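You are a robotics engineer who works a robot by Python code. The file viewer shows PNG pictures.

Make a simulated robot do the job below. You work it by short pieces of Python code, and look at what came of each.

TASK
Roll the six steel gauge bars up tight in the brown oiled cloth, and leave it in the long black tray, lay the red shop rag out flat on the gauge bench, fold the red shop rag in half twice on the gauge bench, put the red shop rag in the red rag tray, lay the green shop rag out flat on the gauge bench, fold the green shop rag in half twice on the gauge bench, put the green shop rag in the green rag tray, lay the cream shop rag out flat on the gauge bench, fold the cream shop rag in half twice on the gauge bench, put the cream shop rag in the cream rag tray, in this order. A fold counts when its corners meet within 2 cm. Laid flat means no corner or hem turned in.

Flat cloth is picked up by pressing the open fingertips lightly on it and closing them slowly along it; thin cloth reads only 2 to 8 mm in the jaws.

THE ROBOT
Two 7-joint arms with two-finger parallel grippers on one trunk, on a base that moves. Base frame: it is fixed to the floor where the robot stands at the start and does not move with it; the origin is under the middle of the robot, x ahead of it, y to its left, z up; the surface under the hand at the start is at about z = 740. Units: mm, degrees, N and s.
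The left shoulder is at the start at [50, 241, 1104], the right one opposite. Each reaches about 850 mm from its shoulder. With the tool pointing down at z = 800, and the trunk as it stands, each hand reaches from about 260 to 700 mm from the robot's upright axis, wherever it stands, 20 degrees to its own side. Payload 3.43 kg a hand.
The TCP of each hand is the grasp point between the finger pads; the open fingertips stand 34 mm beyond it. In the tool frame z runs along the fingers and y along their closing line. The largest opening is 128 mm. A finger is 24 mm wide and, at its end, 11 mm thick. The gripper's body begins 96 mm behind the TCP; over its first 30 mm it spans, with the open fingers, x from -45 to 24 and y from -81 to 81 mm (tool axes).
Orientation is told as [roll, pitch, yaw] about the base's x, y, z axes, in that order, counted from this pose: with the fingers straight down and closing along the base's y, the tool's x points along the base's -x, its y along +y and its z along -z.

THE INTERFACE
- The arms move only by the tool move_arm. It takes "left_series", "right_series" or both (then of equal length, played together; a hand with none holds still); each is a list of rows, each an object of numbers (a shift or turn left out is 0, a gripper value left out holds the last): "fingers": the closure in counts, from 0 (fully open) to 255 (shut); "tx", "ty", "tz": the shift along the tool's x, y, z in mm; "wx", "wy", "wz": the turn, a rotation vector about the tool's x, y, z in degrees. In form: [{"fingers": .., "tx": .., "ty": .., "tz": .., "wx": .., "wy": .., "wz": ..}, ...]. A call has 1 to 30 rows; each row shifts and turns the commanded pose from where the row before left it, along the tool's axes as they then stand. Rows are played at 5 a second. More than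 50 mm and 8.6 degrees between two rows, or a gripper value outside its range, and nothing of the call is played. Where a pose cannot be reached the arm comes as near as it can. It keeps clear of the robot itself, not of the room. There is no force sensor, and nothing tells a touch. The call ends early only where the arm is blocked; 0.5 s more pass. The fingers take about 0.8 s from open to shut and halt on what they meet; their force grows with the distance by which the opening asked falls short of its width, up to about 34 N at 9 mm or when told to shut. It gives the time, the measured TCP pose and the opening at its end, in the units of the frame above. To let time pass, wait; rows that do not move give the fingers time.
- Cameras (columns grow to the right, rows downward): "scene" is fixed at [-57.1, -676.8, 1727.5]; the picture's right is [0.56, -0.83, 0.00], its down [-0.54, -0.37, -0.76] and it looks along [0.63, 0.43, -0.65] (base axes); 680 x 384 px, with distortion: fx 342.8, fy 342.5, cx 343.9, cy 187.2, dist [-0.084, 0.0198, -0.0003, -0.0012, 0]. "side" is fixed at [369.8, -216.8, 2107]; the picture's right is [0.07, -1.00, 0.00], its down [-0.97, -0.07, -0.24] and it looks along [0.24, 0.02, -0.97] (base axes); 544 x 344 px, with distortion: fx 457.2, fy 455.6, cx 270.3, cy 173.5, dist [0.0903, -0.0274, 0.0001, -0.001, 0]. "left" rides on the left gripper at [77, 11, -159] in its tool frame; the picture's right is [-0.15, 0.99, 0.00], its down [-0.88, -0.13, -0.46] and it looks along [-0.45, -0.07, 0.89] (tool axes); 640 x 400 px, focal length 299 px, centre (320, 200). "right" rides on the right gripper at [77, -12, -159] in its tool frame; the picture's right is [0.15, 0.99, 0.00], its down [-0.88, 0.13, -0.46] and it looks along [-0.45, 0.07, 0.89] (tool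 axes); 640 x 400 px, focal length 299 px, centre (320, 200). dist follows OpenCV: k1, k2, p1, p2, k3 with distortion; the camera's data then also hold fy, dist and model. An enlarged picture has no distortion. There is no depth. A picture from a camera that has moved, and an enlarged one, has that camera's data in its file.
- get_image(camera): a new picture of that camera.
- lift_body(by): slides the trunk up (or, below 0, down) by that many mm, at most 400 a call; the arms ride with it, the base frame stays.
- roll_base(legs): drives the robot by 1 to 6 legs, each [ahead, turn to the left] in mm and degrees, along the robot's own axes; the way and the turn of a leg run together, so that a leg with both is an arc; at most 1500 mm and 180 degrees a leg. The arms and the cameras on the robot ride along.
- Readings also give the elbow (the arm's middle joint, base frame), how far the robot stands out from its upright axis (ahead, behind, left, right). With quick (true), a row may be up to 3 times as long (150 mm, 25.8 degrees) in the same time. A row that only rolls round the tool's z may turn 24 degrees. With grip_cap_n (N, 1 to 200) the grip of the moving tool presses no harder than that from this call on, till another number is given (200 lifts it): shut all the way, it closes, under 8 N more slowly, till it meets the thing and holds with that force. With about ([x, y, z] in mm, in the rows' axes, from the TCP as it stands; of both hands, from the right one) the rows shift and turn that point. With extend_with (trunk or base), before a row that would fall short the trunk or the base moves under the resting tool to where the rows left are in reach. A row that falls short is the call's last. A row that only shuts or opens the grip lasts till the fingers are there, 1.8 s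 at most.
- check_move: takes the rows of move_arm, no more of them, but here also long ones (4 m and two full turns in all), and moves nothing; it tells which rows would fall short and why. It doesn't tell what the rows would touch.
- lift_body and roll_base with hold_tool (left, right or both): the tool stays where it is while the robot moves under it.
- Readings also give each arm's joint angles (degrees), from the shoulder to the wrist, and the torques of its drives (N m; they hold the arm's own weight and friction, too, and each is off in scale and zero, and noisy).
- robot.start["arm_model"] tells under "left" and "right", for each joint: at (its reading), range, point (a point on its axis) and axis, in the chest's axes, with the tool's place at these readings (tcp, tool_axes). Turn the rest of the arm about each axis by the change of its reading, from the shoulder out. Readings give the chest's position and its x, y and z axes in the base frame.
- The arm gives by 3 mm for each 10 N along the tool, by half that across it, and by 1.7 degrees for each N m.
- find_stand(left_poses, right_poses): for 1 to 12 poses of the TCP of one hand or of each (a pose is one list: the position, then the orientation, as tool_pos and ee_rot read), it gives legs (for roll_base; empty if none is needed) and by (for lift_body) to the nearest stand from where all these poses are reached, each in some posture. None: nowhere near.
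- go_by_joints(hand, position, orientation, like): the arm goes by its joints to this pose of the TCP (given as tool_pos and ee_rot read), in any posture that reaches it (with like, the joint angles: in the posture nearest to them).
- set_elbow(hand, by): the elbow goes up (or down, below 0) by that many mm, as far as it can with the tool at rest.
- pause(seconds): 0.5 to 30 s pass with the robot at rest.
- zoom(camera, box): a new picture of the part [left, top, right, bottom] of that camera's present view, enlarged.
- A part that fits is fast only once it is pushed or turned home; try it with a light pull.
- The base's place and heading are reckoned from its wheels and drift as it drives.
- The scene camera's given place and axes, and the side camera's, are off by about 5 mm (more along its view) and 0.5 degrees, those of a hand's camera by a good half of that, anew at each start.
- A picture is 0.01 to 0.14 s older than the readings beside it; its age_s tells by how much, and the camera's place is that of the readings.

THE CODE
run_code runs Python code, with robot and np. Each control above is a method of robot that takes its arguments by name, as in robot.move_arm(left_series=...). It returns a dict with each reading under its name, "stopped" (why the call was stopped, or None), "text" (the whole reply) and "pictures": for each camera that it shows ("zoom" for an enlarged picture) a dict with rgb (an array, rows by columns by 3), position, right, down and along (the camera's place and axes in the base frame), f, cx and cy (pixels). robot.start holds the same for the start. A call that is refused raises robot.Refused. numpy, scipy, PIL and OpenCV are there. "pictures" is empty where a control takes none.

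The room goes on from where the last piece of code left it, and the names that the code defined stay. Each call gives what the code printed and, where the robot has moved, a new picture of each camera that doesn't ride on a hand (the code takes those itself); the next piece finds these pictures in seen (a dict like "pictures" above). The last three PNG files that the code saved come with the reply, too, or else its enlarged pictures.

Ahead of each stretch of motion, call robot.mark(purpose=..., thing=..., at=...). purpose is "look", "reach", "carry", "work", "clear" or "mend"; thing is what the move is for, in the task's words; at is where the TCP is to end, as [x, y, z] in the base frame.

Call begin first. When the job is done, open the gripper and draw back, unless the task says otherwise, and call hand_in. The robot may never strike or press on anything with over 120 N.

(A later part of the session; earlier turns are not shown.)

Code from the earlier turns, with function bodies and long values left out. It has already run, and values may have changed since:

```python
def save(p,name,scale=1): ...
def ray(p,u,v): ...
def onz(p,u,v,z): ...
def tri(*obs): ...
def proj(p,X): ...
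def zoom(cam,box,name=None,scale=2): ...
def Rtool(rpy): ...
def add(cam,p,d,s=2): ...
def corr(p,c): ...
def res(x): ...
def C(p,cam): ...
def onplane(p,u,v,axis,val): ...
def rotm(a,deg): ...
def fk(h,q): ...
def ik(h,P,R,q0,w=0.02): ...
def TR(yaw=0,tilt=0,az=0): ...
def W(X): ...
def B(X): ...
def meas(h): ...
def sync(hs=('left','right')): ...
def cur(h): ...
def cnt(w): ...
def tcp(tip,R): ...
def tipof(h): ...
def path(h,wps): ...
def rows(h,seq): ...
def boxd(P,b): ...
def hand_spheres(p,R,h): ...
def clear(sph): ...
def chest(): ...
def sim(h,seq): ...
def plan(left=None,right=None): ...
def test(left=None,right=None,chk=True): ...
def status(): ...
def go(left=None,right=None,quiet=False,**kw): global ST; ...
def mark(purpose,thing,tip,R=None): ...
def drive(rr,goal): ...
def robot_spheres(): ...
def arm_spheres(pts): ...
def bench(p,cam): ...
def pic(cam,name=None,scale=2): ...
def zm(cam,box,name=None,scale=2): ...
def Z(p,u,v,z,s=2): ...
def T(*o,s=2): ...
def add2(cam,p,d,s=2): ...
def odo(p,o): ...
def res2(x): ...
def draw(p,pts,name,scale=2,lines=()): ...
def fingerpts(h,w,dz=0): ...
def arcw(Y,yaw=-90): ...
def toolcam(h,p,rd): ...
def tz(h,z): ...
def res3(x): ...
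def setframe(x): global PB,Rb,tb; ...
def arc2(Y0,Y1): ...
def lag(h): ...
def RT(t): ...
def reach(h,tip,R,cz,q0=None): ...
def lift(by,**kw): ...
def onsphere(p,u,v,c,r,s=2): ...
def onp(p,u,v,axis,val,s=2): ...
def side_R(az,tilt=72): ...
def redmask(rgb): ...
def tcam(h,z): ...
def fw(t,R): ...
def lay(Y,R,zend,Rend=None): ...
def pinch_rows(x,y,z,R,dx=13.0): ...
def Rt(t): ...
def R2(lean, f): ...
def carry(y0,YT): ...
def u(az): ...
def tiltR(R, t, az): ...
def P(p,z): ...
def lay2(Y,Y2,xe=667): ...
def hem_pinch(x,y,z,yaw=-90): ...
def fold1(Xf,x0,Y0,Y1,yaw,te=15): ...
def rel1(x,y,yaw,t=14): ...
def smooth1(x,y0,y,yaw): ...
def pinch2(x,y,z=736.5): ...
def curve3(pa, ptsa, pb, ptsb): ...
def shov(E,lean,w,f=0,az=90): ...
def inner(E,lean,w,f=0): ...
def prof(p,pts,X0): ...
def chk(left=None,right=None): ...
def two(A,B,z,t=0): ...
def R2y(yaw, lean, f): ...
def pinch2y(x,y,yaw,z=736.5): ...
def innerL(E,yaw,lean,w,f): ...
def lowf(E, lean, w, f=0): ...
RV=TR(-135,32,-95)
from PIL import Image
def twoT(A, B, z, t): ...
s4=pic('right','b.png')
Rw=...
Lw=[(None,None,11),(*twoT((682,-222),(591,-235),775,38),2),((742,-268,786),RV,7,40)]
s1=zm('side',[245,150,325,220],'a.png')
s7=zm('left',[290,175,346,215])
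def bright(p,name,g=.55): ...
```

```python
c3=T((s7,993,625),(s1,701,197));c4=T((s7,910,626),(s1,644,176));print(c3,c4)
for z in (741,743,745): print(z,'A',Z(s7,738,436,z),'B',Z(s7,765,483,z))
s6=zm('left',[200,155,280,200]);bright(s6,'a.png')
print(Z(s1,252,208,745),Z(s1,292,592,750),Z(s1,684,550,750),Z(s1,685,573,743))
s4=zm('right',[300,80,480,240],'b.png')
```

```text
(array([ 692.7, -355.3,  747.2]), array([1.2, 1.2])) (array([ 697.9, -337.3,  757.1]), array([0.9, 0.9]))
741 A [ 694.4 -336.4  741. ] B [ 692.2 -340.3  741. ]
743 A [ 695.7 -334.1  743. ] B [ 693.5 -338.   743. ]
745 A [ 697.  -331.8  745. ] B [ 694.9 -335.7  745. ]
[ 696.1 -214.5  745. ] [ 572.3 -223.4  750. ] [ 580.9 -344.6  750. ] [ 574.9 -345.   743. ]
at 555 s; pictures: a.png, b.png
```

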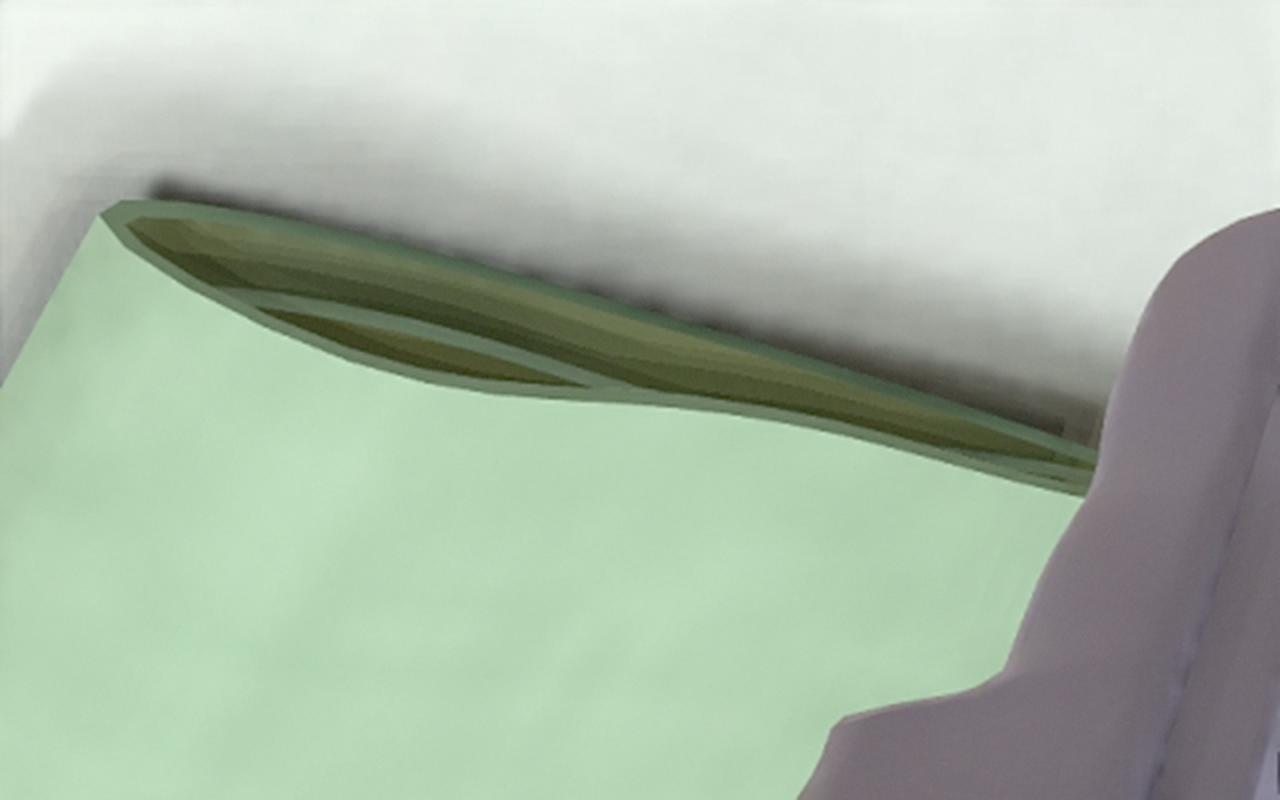

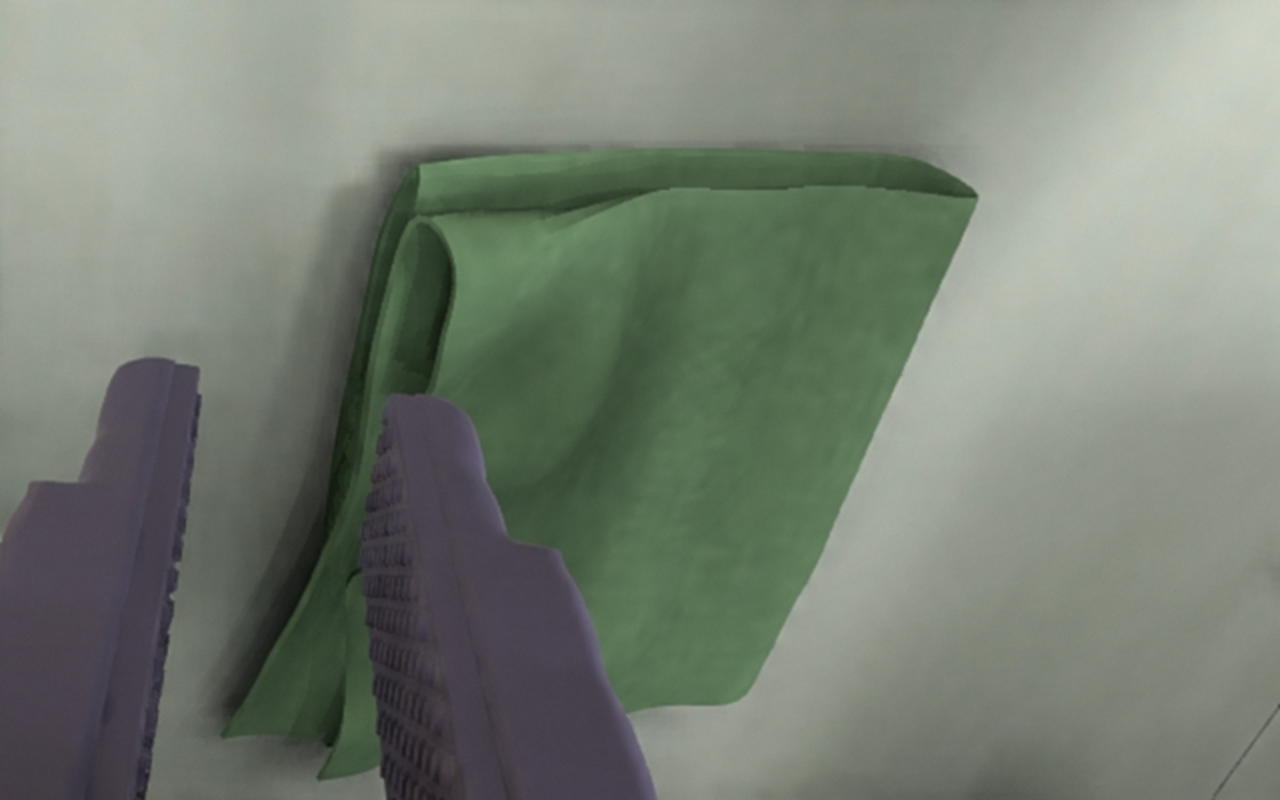

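```python
Rw=[(*inner((660,-365,772),-12,32,5),5,32),(*inner((684,-352,757),-2,32,1),4),(*inner((684,-351,749),-1.5,32,1),2),(*inner((684,-329,749),-1.5,32,1),5),(*inner((684,-328.5,739.8),-1.5,32,1),3)]
test(None,Rw)
```

```text
sim right ik err 0.0 clearance (29, 'shelf', 27, 7) q end [  61.   20.  -75.   74. -117.   84. -129.] j4 74.0 108.0 |j6| 85.0 |j7| 133.0
  right 19 rows, max step 15.8 mm 2.9 deg
  hand-hand gap (69, 15)
   every row is in reach
at 555 s; pictures: scene, side
```

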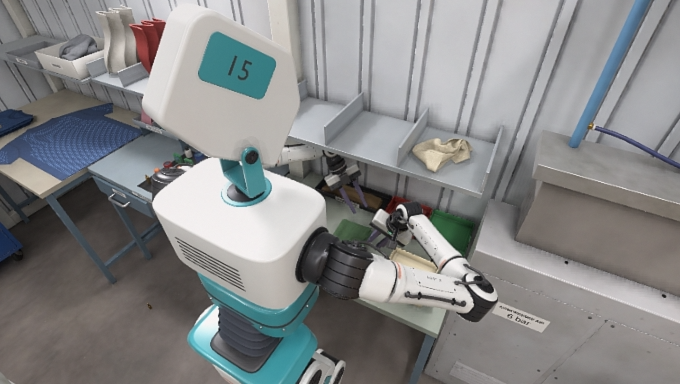

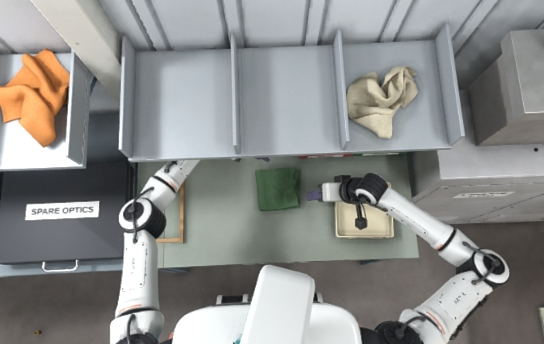

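```python
Rw=[(*inner((660,-365,772),-12,32,5),5,32),(*inner((684,-353,757),-2,32,1),4),(*inner((684,-352,749),-1.5,32,1),2),(*inner((684,-330,749),-1.5,32,1),5)]
mark('mend','green shop rag: tuck in the long inner corner',*inner((684,-330,749),-1.5,32,1))
go(None,Rw)
s7=zm('left',[265,160,365,222]);bright(s7,'a.png')
s2=zm('scene',[350,215,385,245]);bright(s2,'b.png',.7)
s4=zm('right',[260,110,400,220]);bright(s4,'c.png',.7)
```

```text
t 558.4
left tip [ 742.  -267.6  787. ] err [0.1 0.2 1. ] 0.4deg w 39.9 elbow [ 508.   35. 1066.] q [  67.   10.  -75.   48.   95.  -67. -106.]
right tip [ 683.4 -344.9  749.9] err [-0.6  1.2  1.3] 0.2deg w 31.7 elbow [ 478. -575. 1046.] q [  62.   21.  -75.   76. -117.   85. -128.]
at 558 s; pictures: scene, side, a.png, b.png, c.png
```

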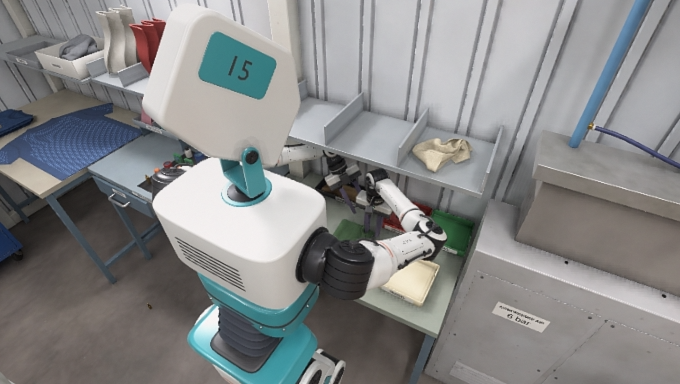

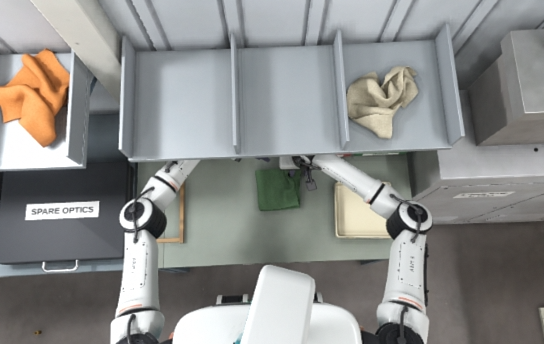

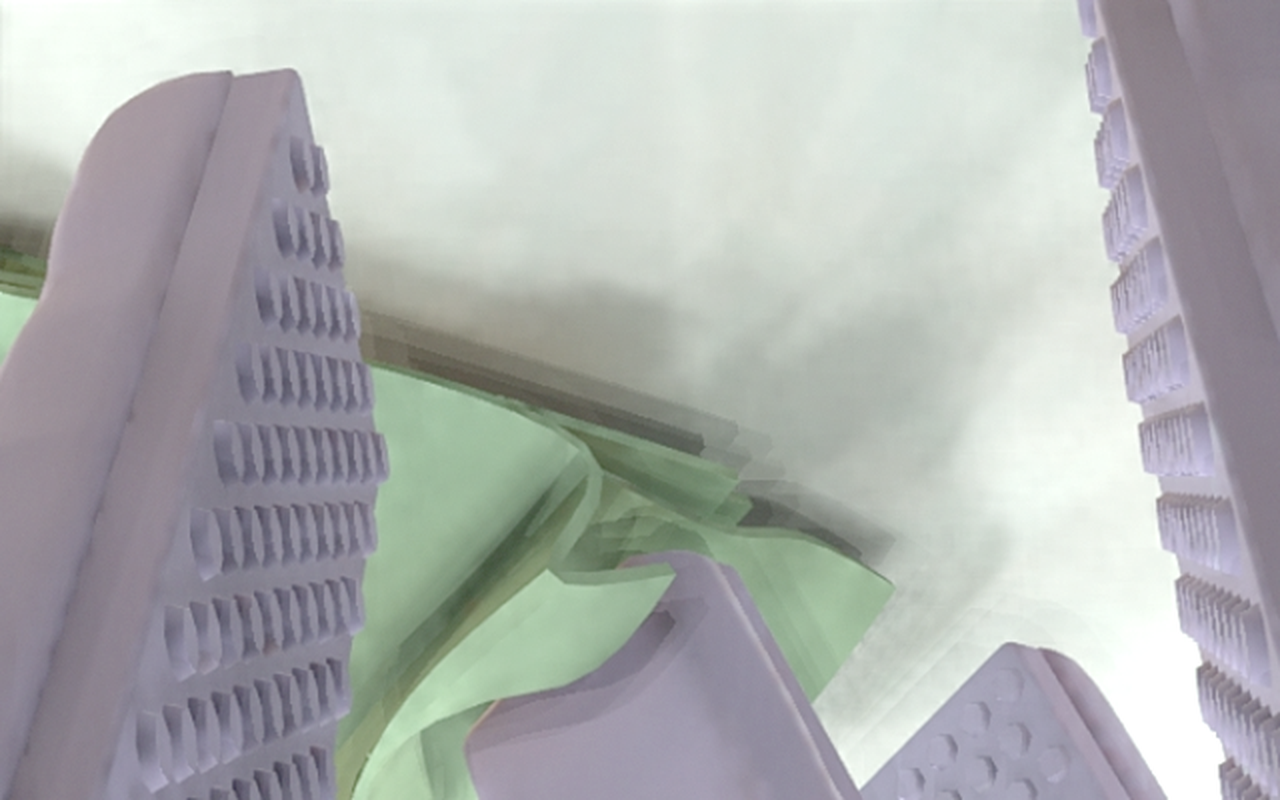

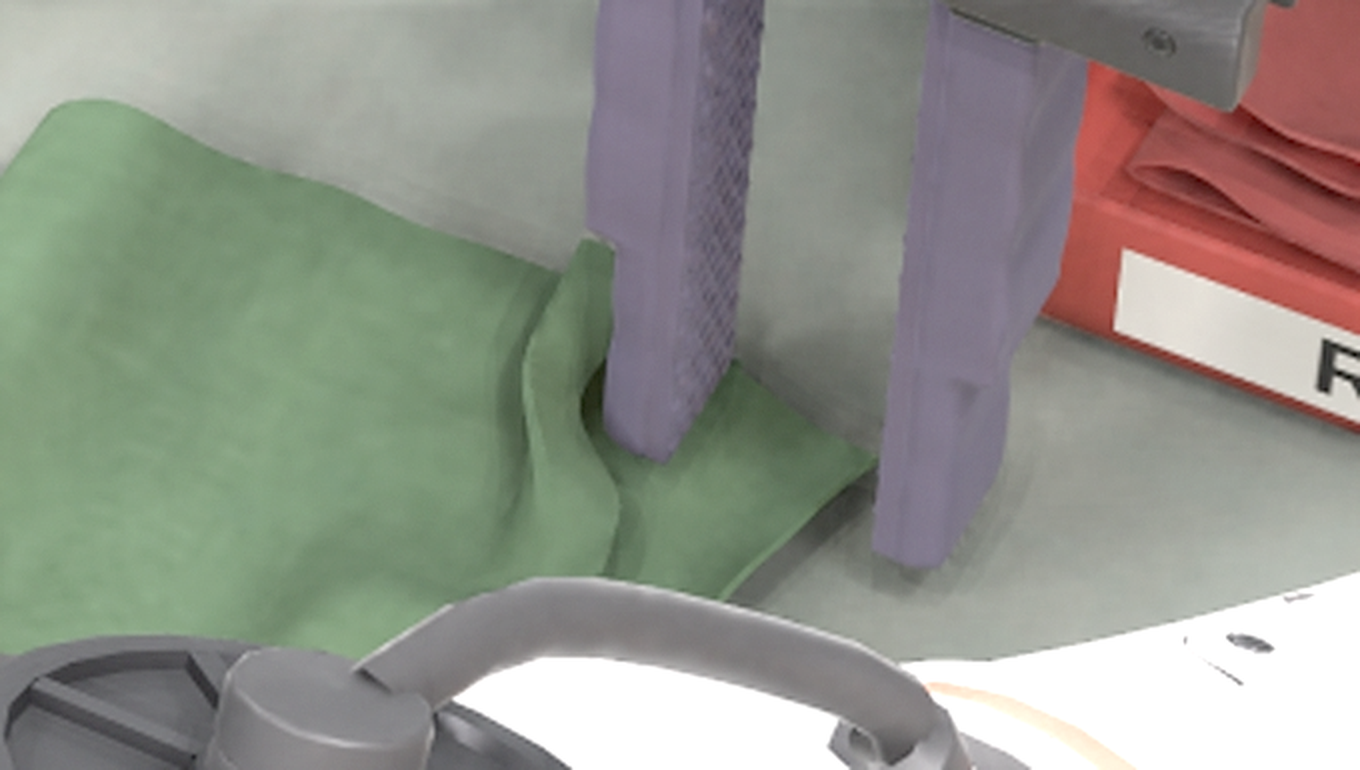

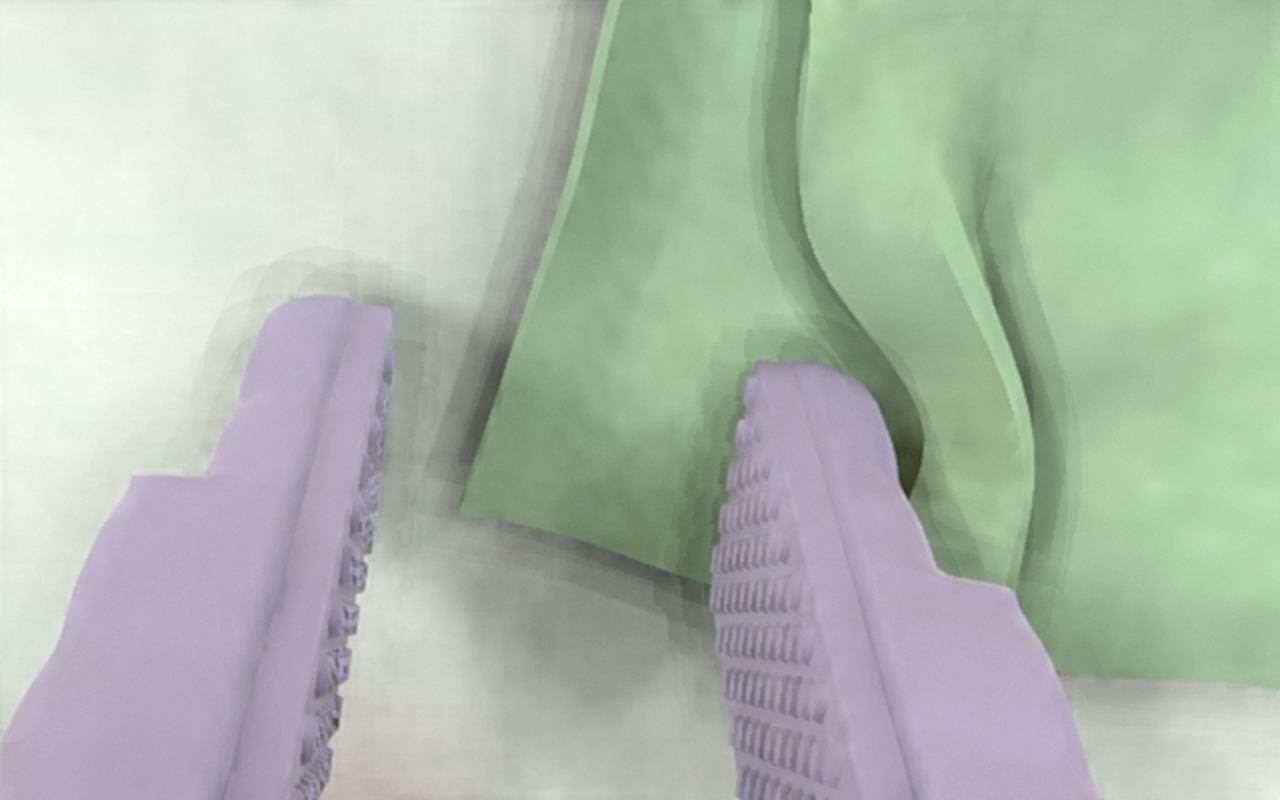

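```python
Rw=[(*inner((684,-328.5,740.3),-1.5,32,1),3),(None,None,1,28),(*inner((684,-328.5,740.3),0,3,1),7,[23,18,13,8,3,0,0]),(None,None,2)]
mark('mend','green shop rag: tuck in the long inner corner',*inner((684,-328.5,740.3),0,3,1))
go(None,Rw)
s7=zm('left',[265,160,365,222]);bright(s7,'a.png')
s2=zm('scene',[350,215,385,245]);bright(s2,'b.png',.7)
s4=zm('right',[260,110,400,220]);bright(s4,'c.png',.7)
```

```text
t 561.3
left tip [ 742.2 -267.2  786.9] err [0.2 0.6 1. ] 0.4deg w 39.9 elbow [ 506.   35. 1064.] q [  67.   10.  -75.   48.   95.  -67. -106.]
right tip [ 684.3 -334.   744. ] err [ 0.3 -3.8  3.7] 0.6deg w 2.3 elbow [ 485. -557. 1043.] q [  62.   17.  -77.   72. -118.   86. -127.]
at 561 s; pictures: scene, side, a.png, b.png, c.png
```

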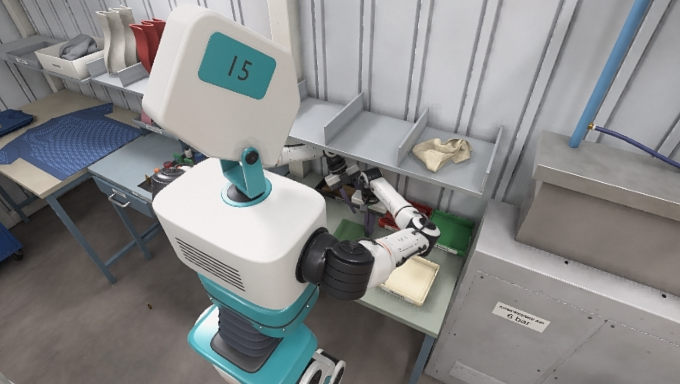

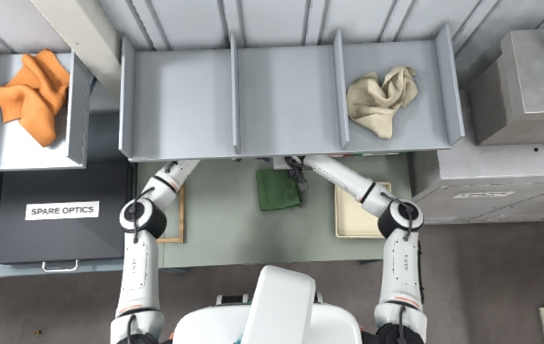

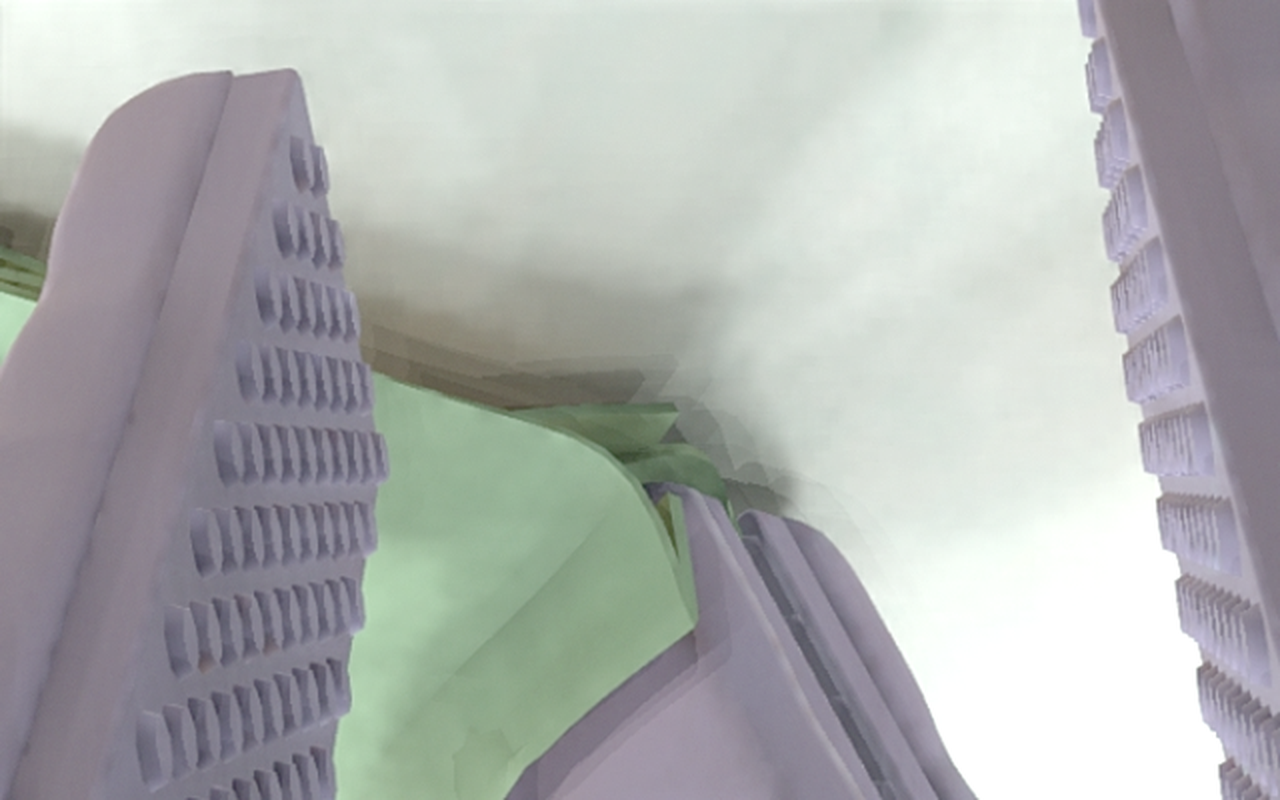

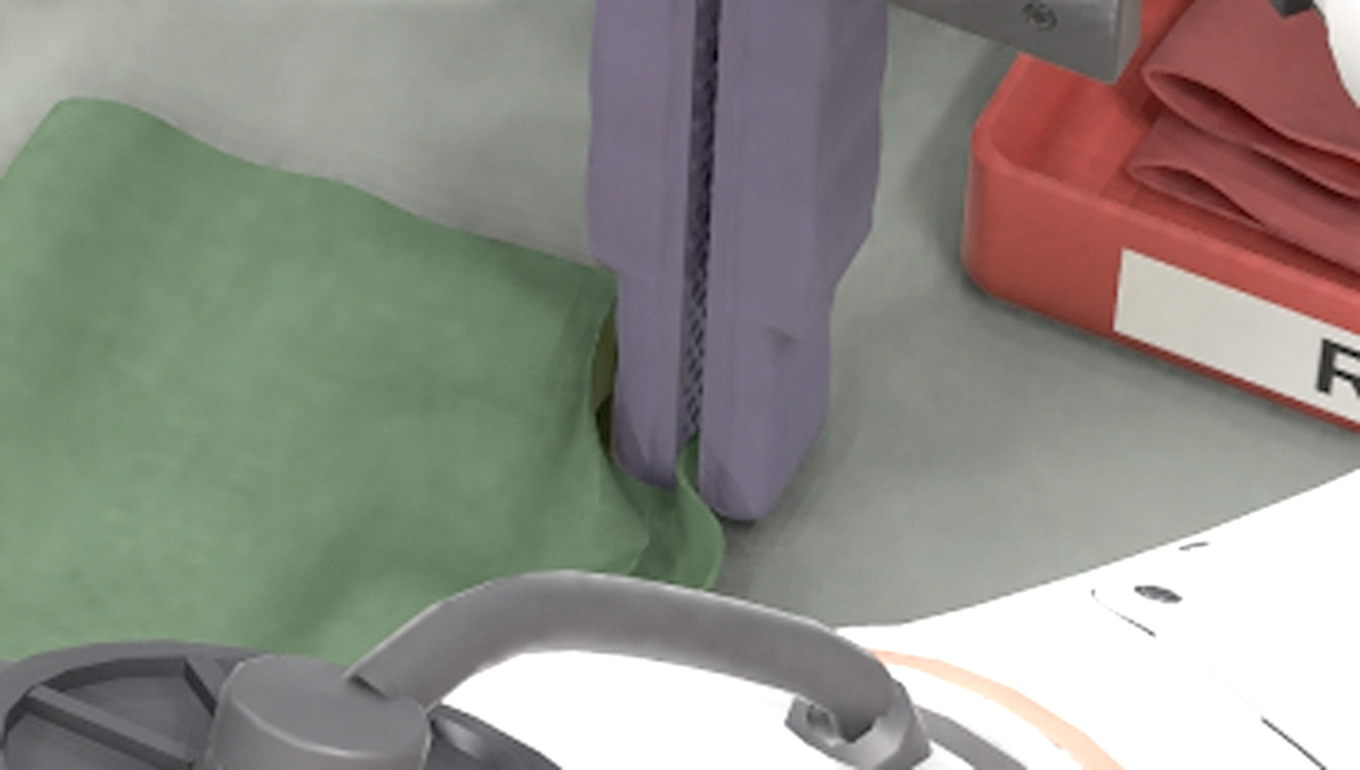

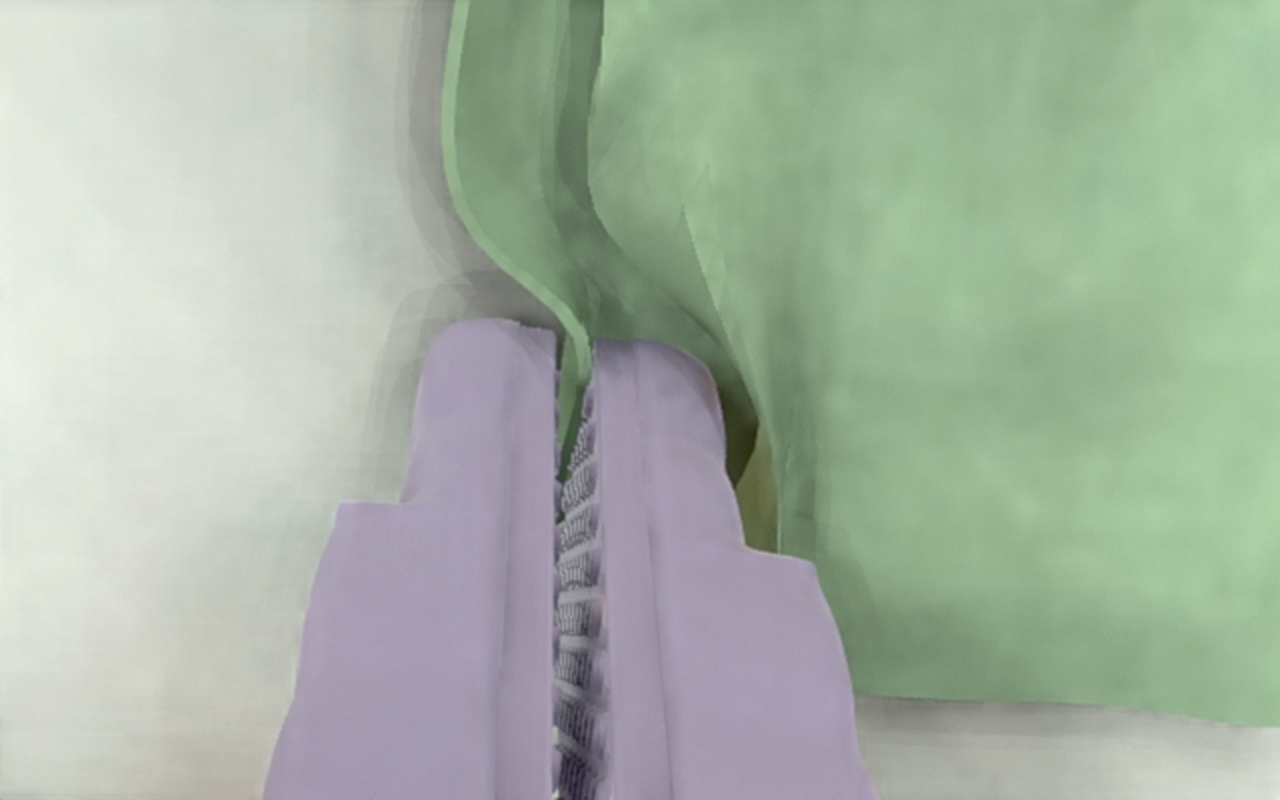

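```python
Rw=[((684,-333,751),R2(-3,1),2),((684,-323,757),R2(-10,1),3),((684,-311,758),R2(-20,1),3),((684,-304,756),R2(-28,1),2)]
test(None,Rw,chk=False)
mark('mend','green shop rag: tuck in the long inner corner',(684,-304,756),R2(-28,1))
go(None,Rw)
s7=zm('left',[245,150,365,225]);bright(s7,'a.png')
s2=zm('scene',[345,212,385,245]);bright(s2,'b.png',.7)
s4=zm('right',[260,110,400,220]);bright(s4,'c.png',.7)
```

```text
sim right ik err 0.0 clearance (33, 'shelf', 27, 2) q end [  52.   28.  -63.   77. -102.   70. -144.] j4 74.0 78.0 |j6| 85.0 |j7| 144.0
  right 10 rows, max step 5.9 mm 4.0 deg
  hand-hand gap (59, 0)
t 563.7
left tip [ 742.5 -267.   786.7] err [0.5 0.9 0.7] 0.4deg w 39.9 elbow [ 508.   35. 1064.] q [  67.   10.  -75.   48.   95.  -67. -106.]
right tip [ 683.5 -303.2  756.8] err [-0.4  0.8  0.8] 0.2deg w 1.9 elbow [ 442. -613. 1015.] q [  52.   28.  -63.   77. -102.   70. -144.]
at 564 s; pictures: scene, side, a.png, b.png, c.png
```

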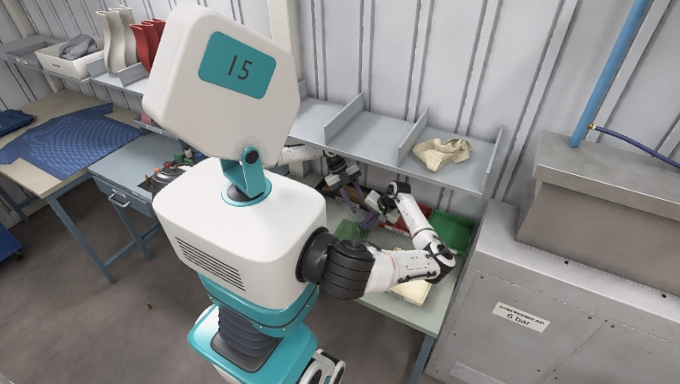

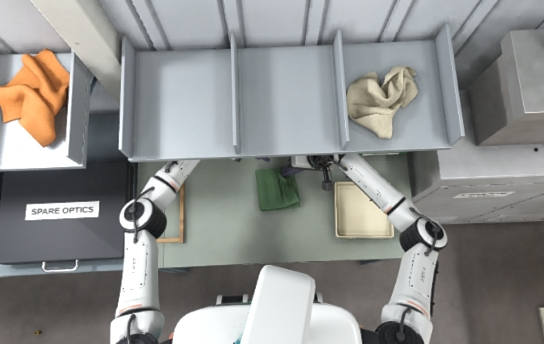

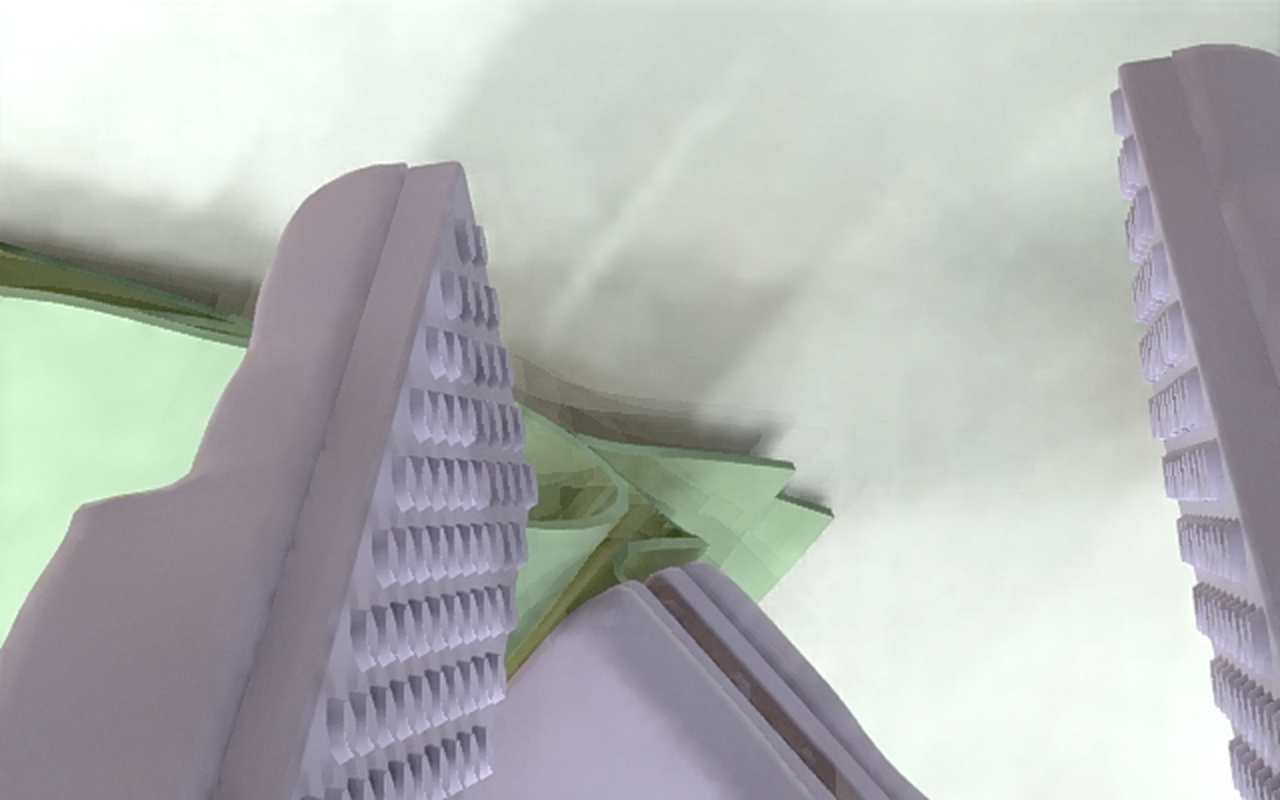

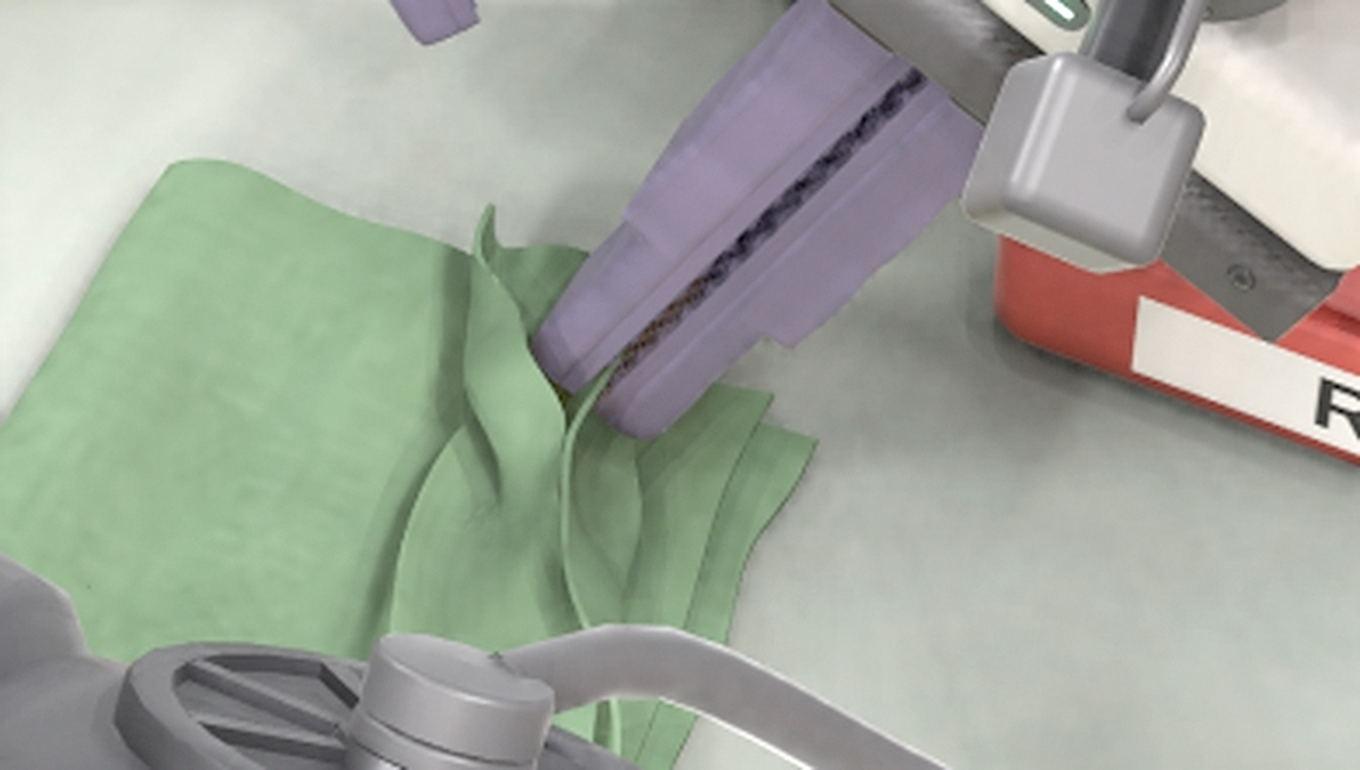

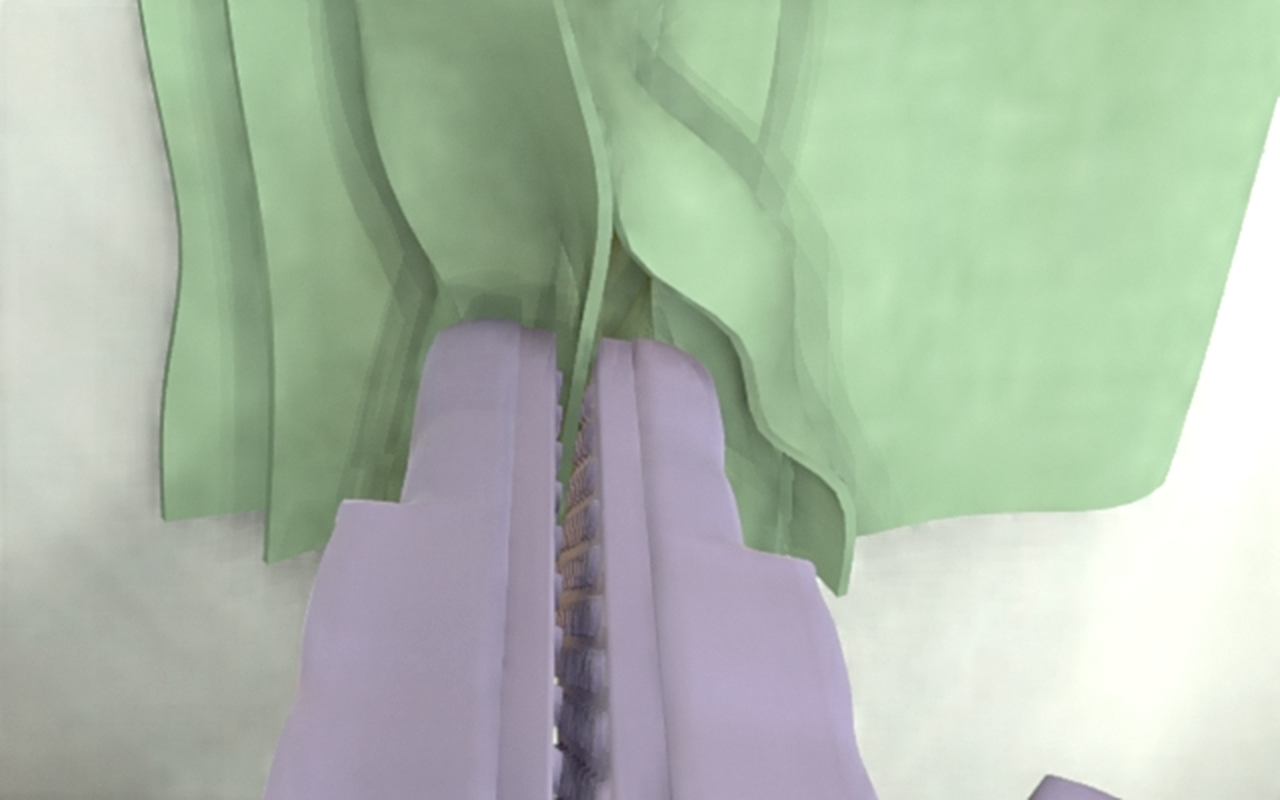

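```python
Rw=[((684,-305,749),R2(-37,1),4),(None,None,1),((684,-304.5,752.5),R2(-37,1),2,[6,9]),((684,-327,782),R2(-36,1),4,12),((680,-350,795),R2(-30,3),2)]
test(None,Rw,chk=False)
mark('mend','green shop rag: press the tuck and let go',(680,-350,795),R2(-30,3))
go(None,Rw)
s7=zm('left',[245,150,365,225]);bright(s7,'a.png')
s2=zm('scene',[345,212,385,245]);bright(s2,'b.png',.7)
s1=zm('side',[245,150,325,220]);bright(s1,'c.png',.7)
```

```text
sim right ik err 0.0 clearance (33, 'shelf', 28, 12) q end [  51.   37.  -59.   85.  -98.   72. -146.] j4 74.0 85.0 |j6| 72.0 |j7| 154.0
  right 13 rows, max step 14.3 mm 3.2 deg
  hand-hand gap (89, 0)
t 566.9
left tip [ 742.5 -267.1  786.6] err [0.5 0.8 0.6] 0.4deg w 39.9 elbow [ 508.   35. 1064.] q [  67.   10.  -75.   48.   95.  -67. -106.]
right tip [ 680.2 -349.8  794.4] err [ 0.3  0.3 -0.6] 0.3deg w 12.0 elbow [ 420. -656. 1032.] q [  51.   38.  -59.   85.  -98.   72. -146.]
at 567 s; pictures: scene, side, a.png, b.png, c.png
```

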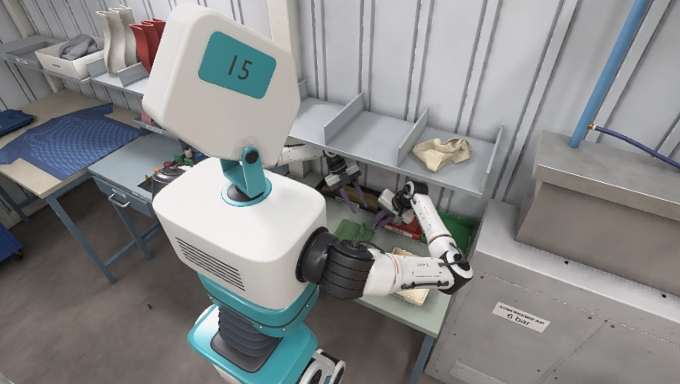

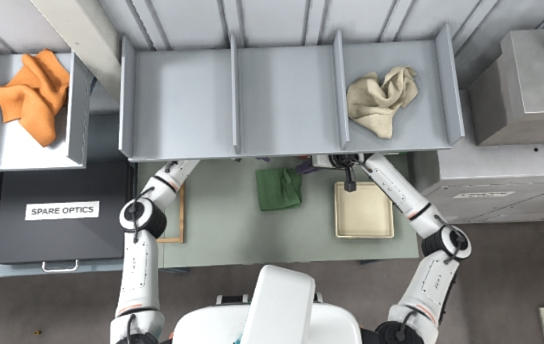

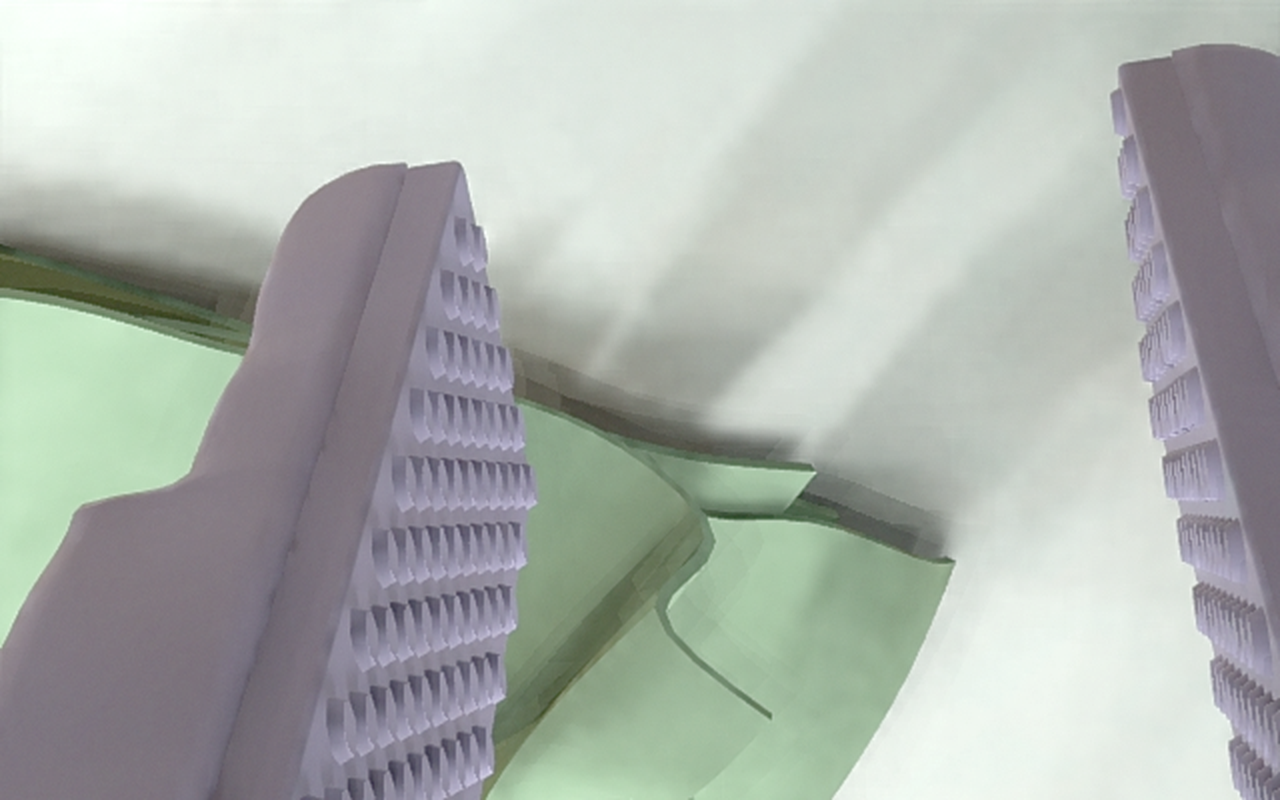

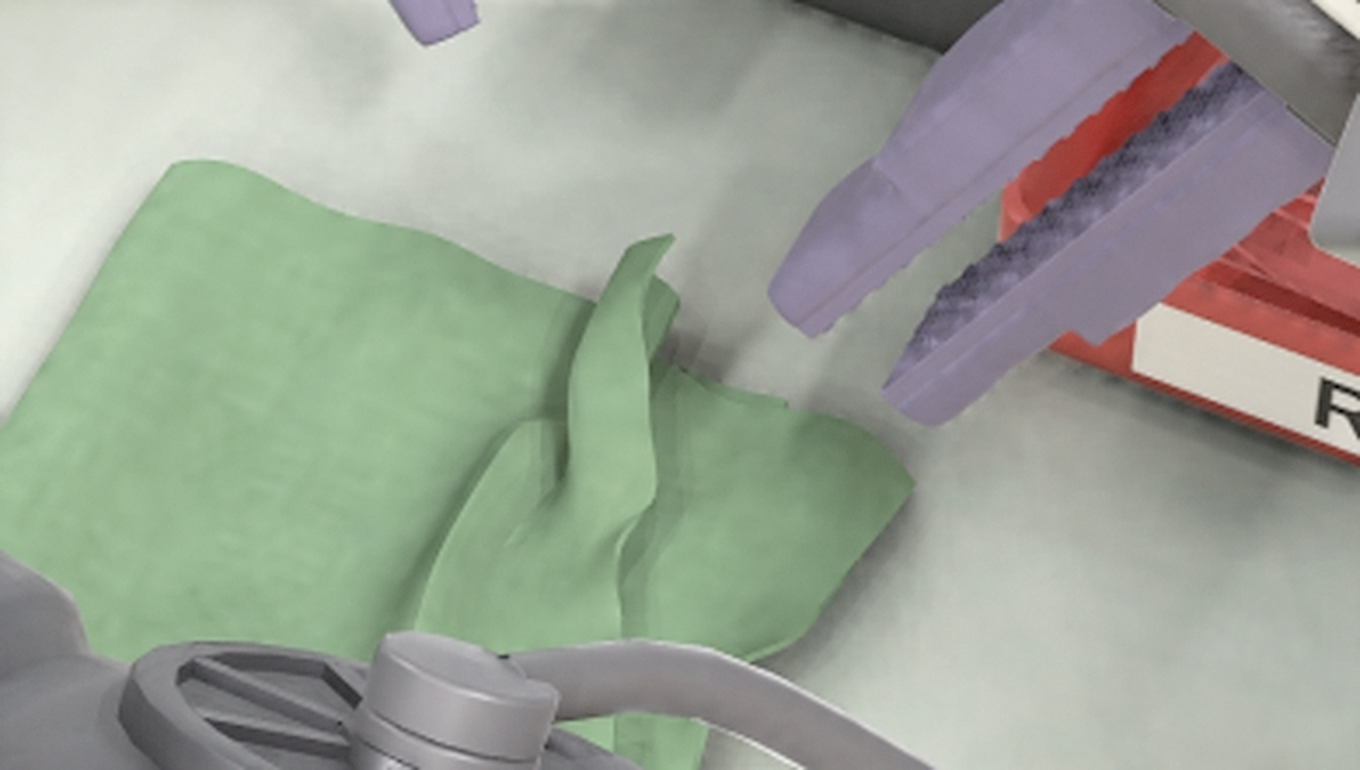

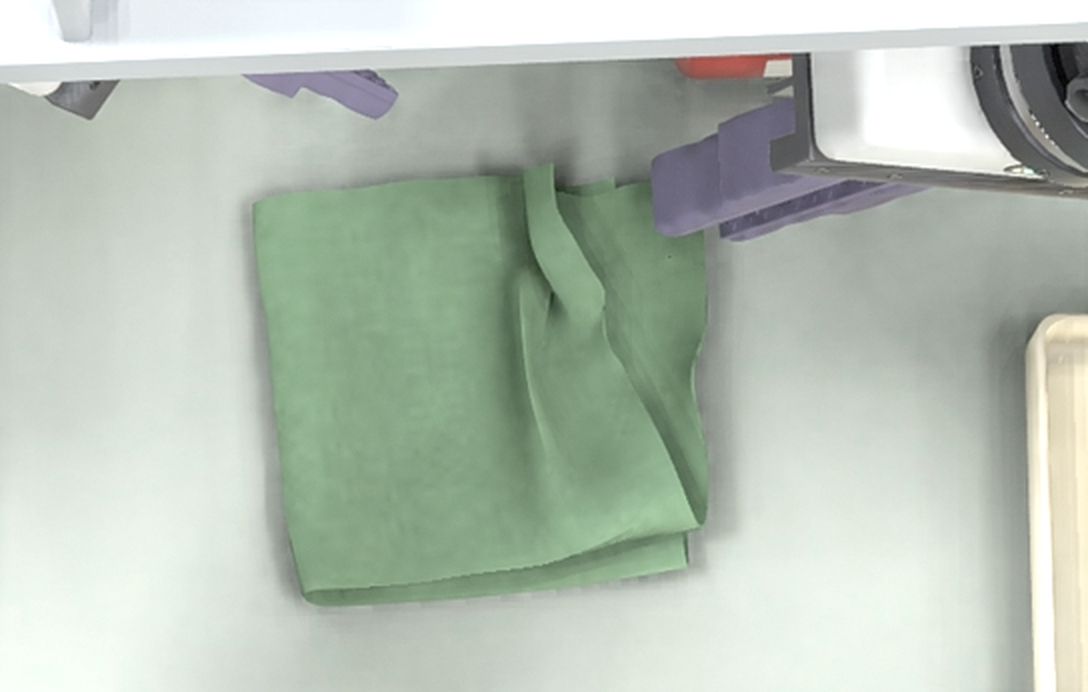

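```python
print('c3',T((s7,954,563),(s2,915,483)),'c4',T((s7,772,717),(s2,673,234)),'c2',T((s7,815,467),(s2,787,400)))
Rw=[(*inner((683,-332,764),-10,28,1),5,28),(*inner((683,-326,751),-1,28,1),3),(*inner((683,-292,748),0,28,1),7)]
test(None,Rw,chk=False)
mark('mend','green shop rag: tuck in the long inner corner',*inner((683,-292,748),0,28,1))
go(None,Rw)
s7=zm('left',[225,140,365,228]);bright(s7,'a.png')
s2=zm('scene',[345,212,385,245]);bright(s2,'b.png',.7)
s4=zm('right',[240,100,420,230]);bright(s4,'c.png',.7)
```

```text
c3 (array([ 695.1, -355.1,  742.6]), array([0.8, 0.8])) c4 (array([ 697.9, -308.4,  776.3]), array([0.6, 0.6])) c2 (array([ 701.2, -329.2,  743.5]), array([0.6, 0.6]))
 sim right ik err 0.0 clearance (28, 'shelf', 28, 1) q end [  62.   14.  -76.   71. -119.   87. -126.] j4 71.0 85.0 |j6| 87.0 |j7| 143.0
  right 15 rows, max step 7.9 mm 4.0 deg
  hand-hand gap (37, 14)
t 570.4
left tip [ 742.3 -267.3  786.5] err [0.4 0.6 0.5] 0.4deg w 39.9 elbow [ 508.   35. 1064.] q [  67.   10.  -75.   48.   95.  -67. -106.]
right tip [ 683.7 -304.5  747.6] err [ 0.7  1.6 -0.4] 0.4deg w 28.0 elbow [ 488. -535. 1043.] q [  61.   13.  -75.   71. -120.   87. -126.]
at 570 s; pictures: scene, side, a.png, b.png, c.png
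```

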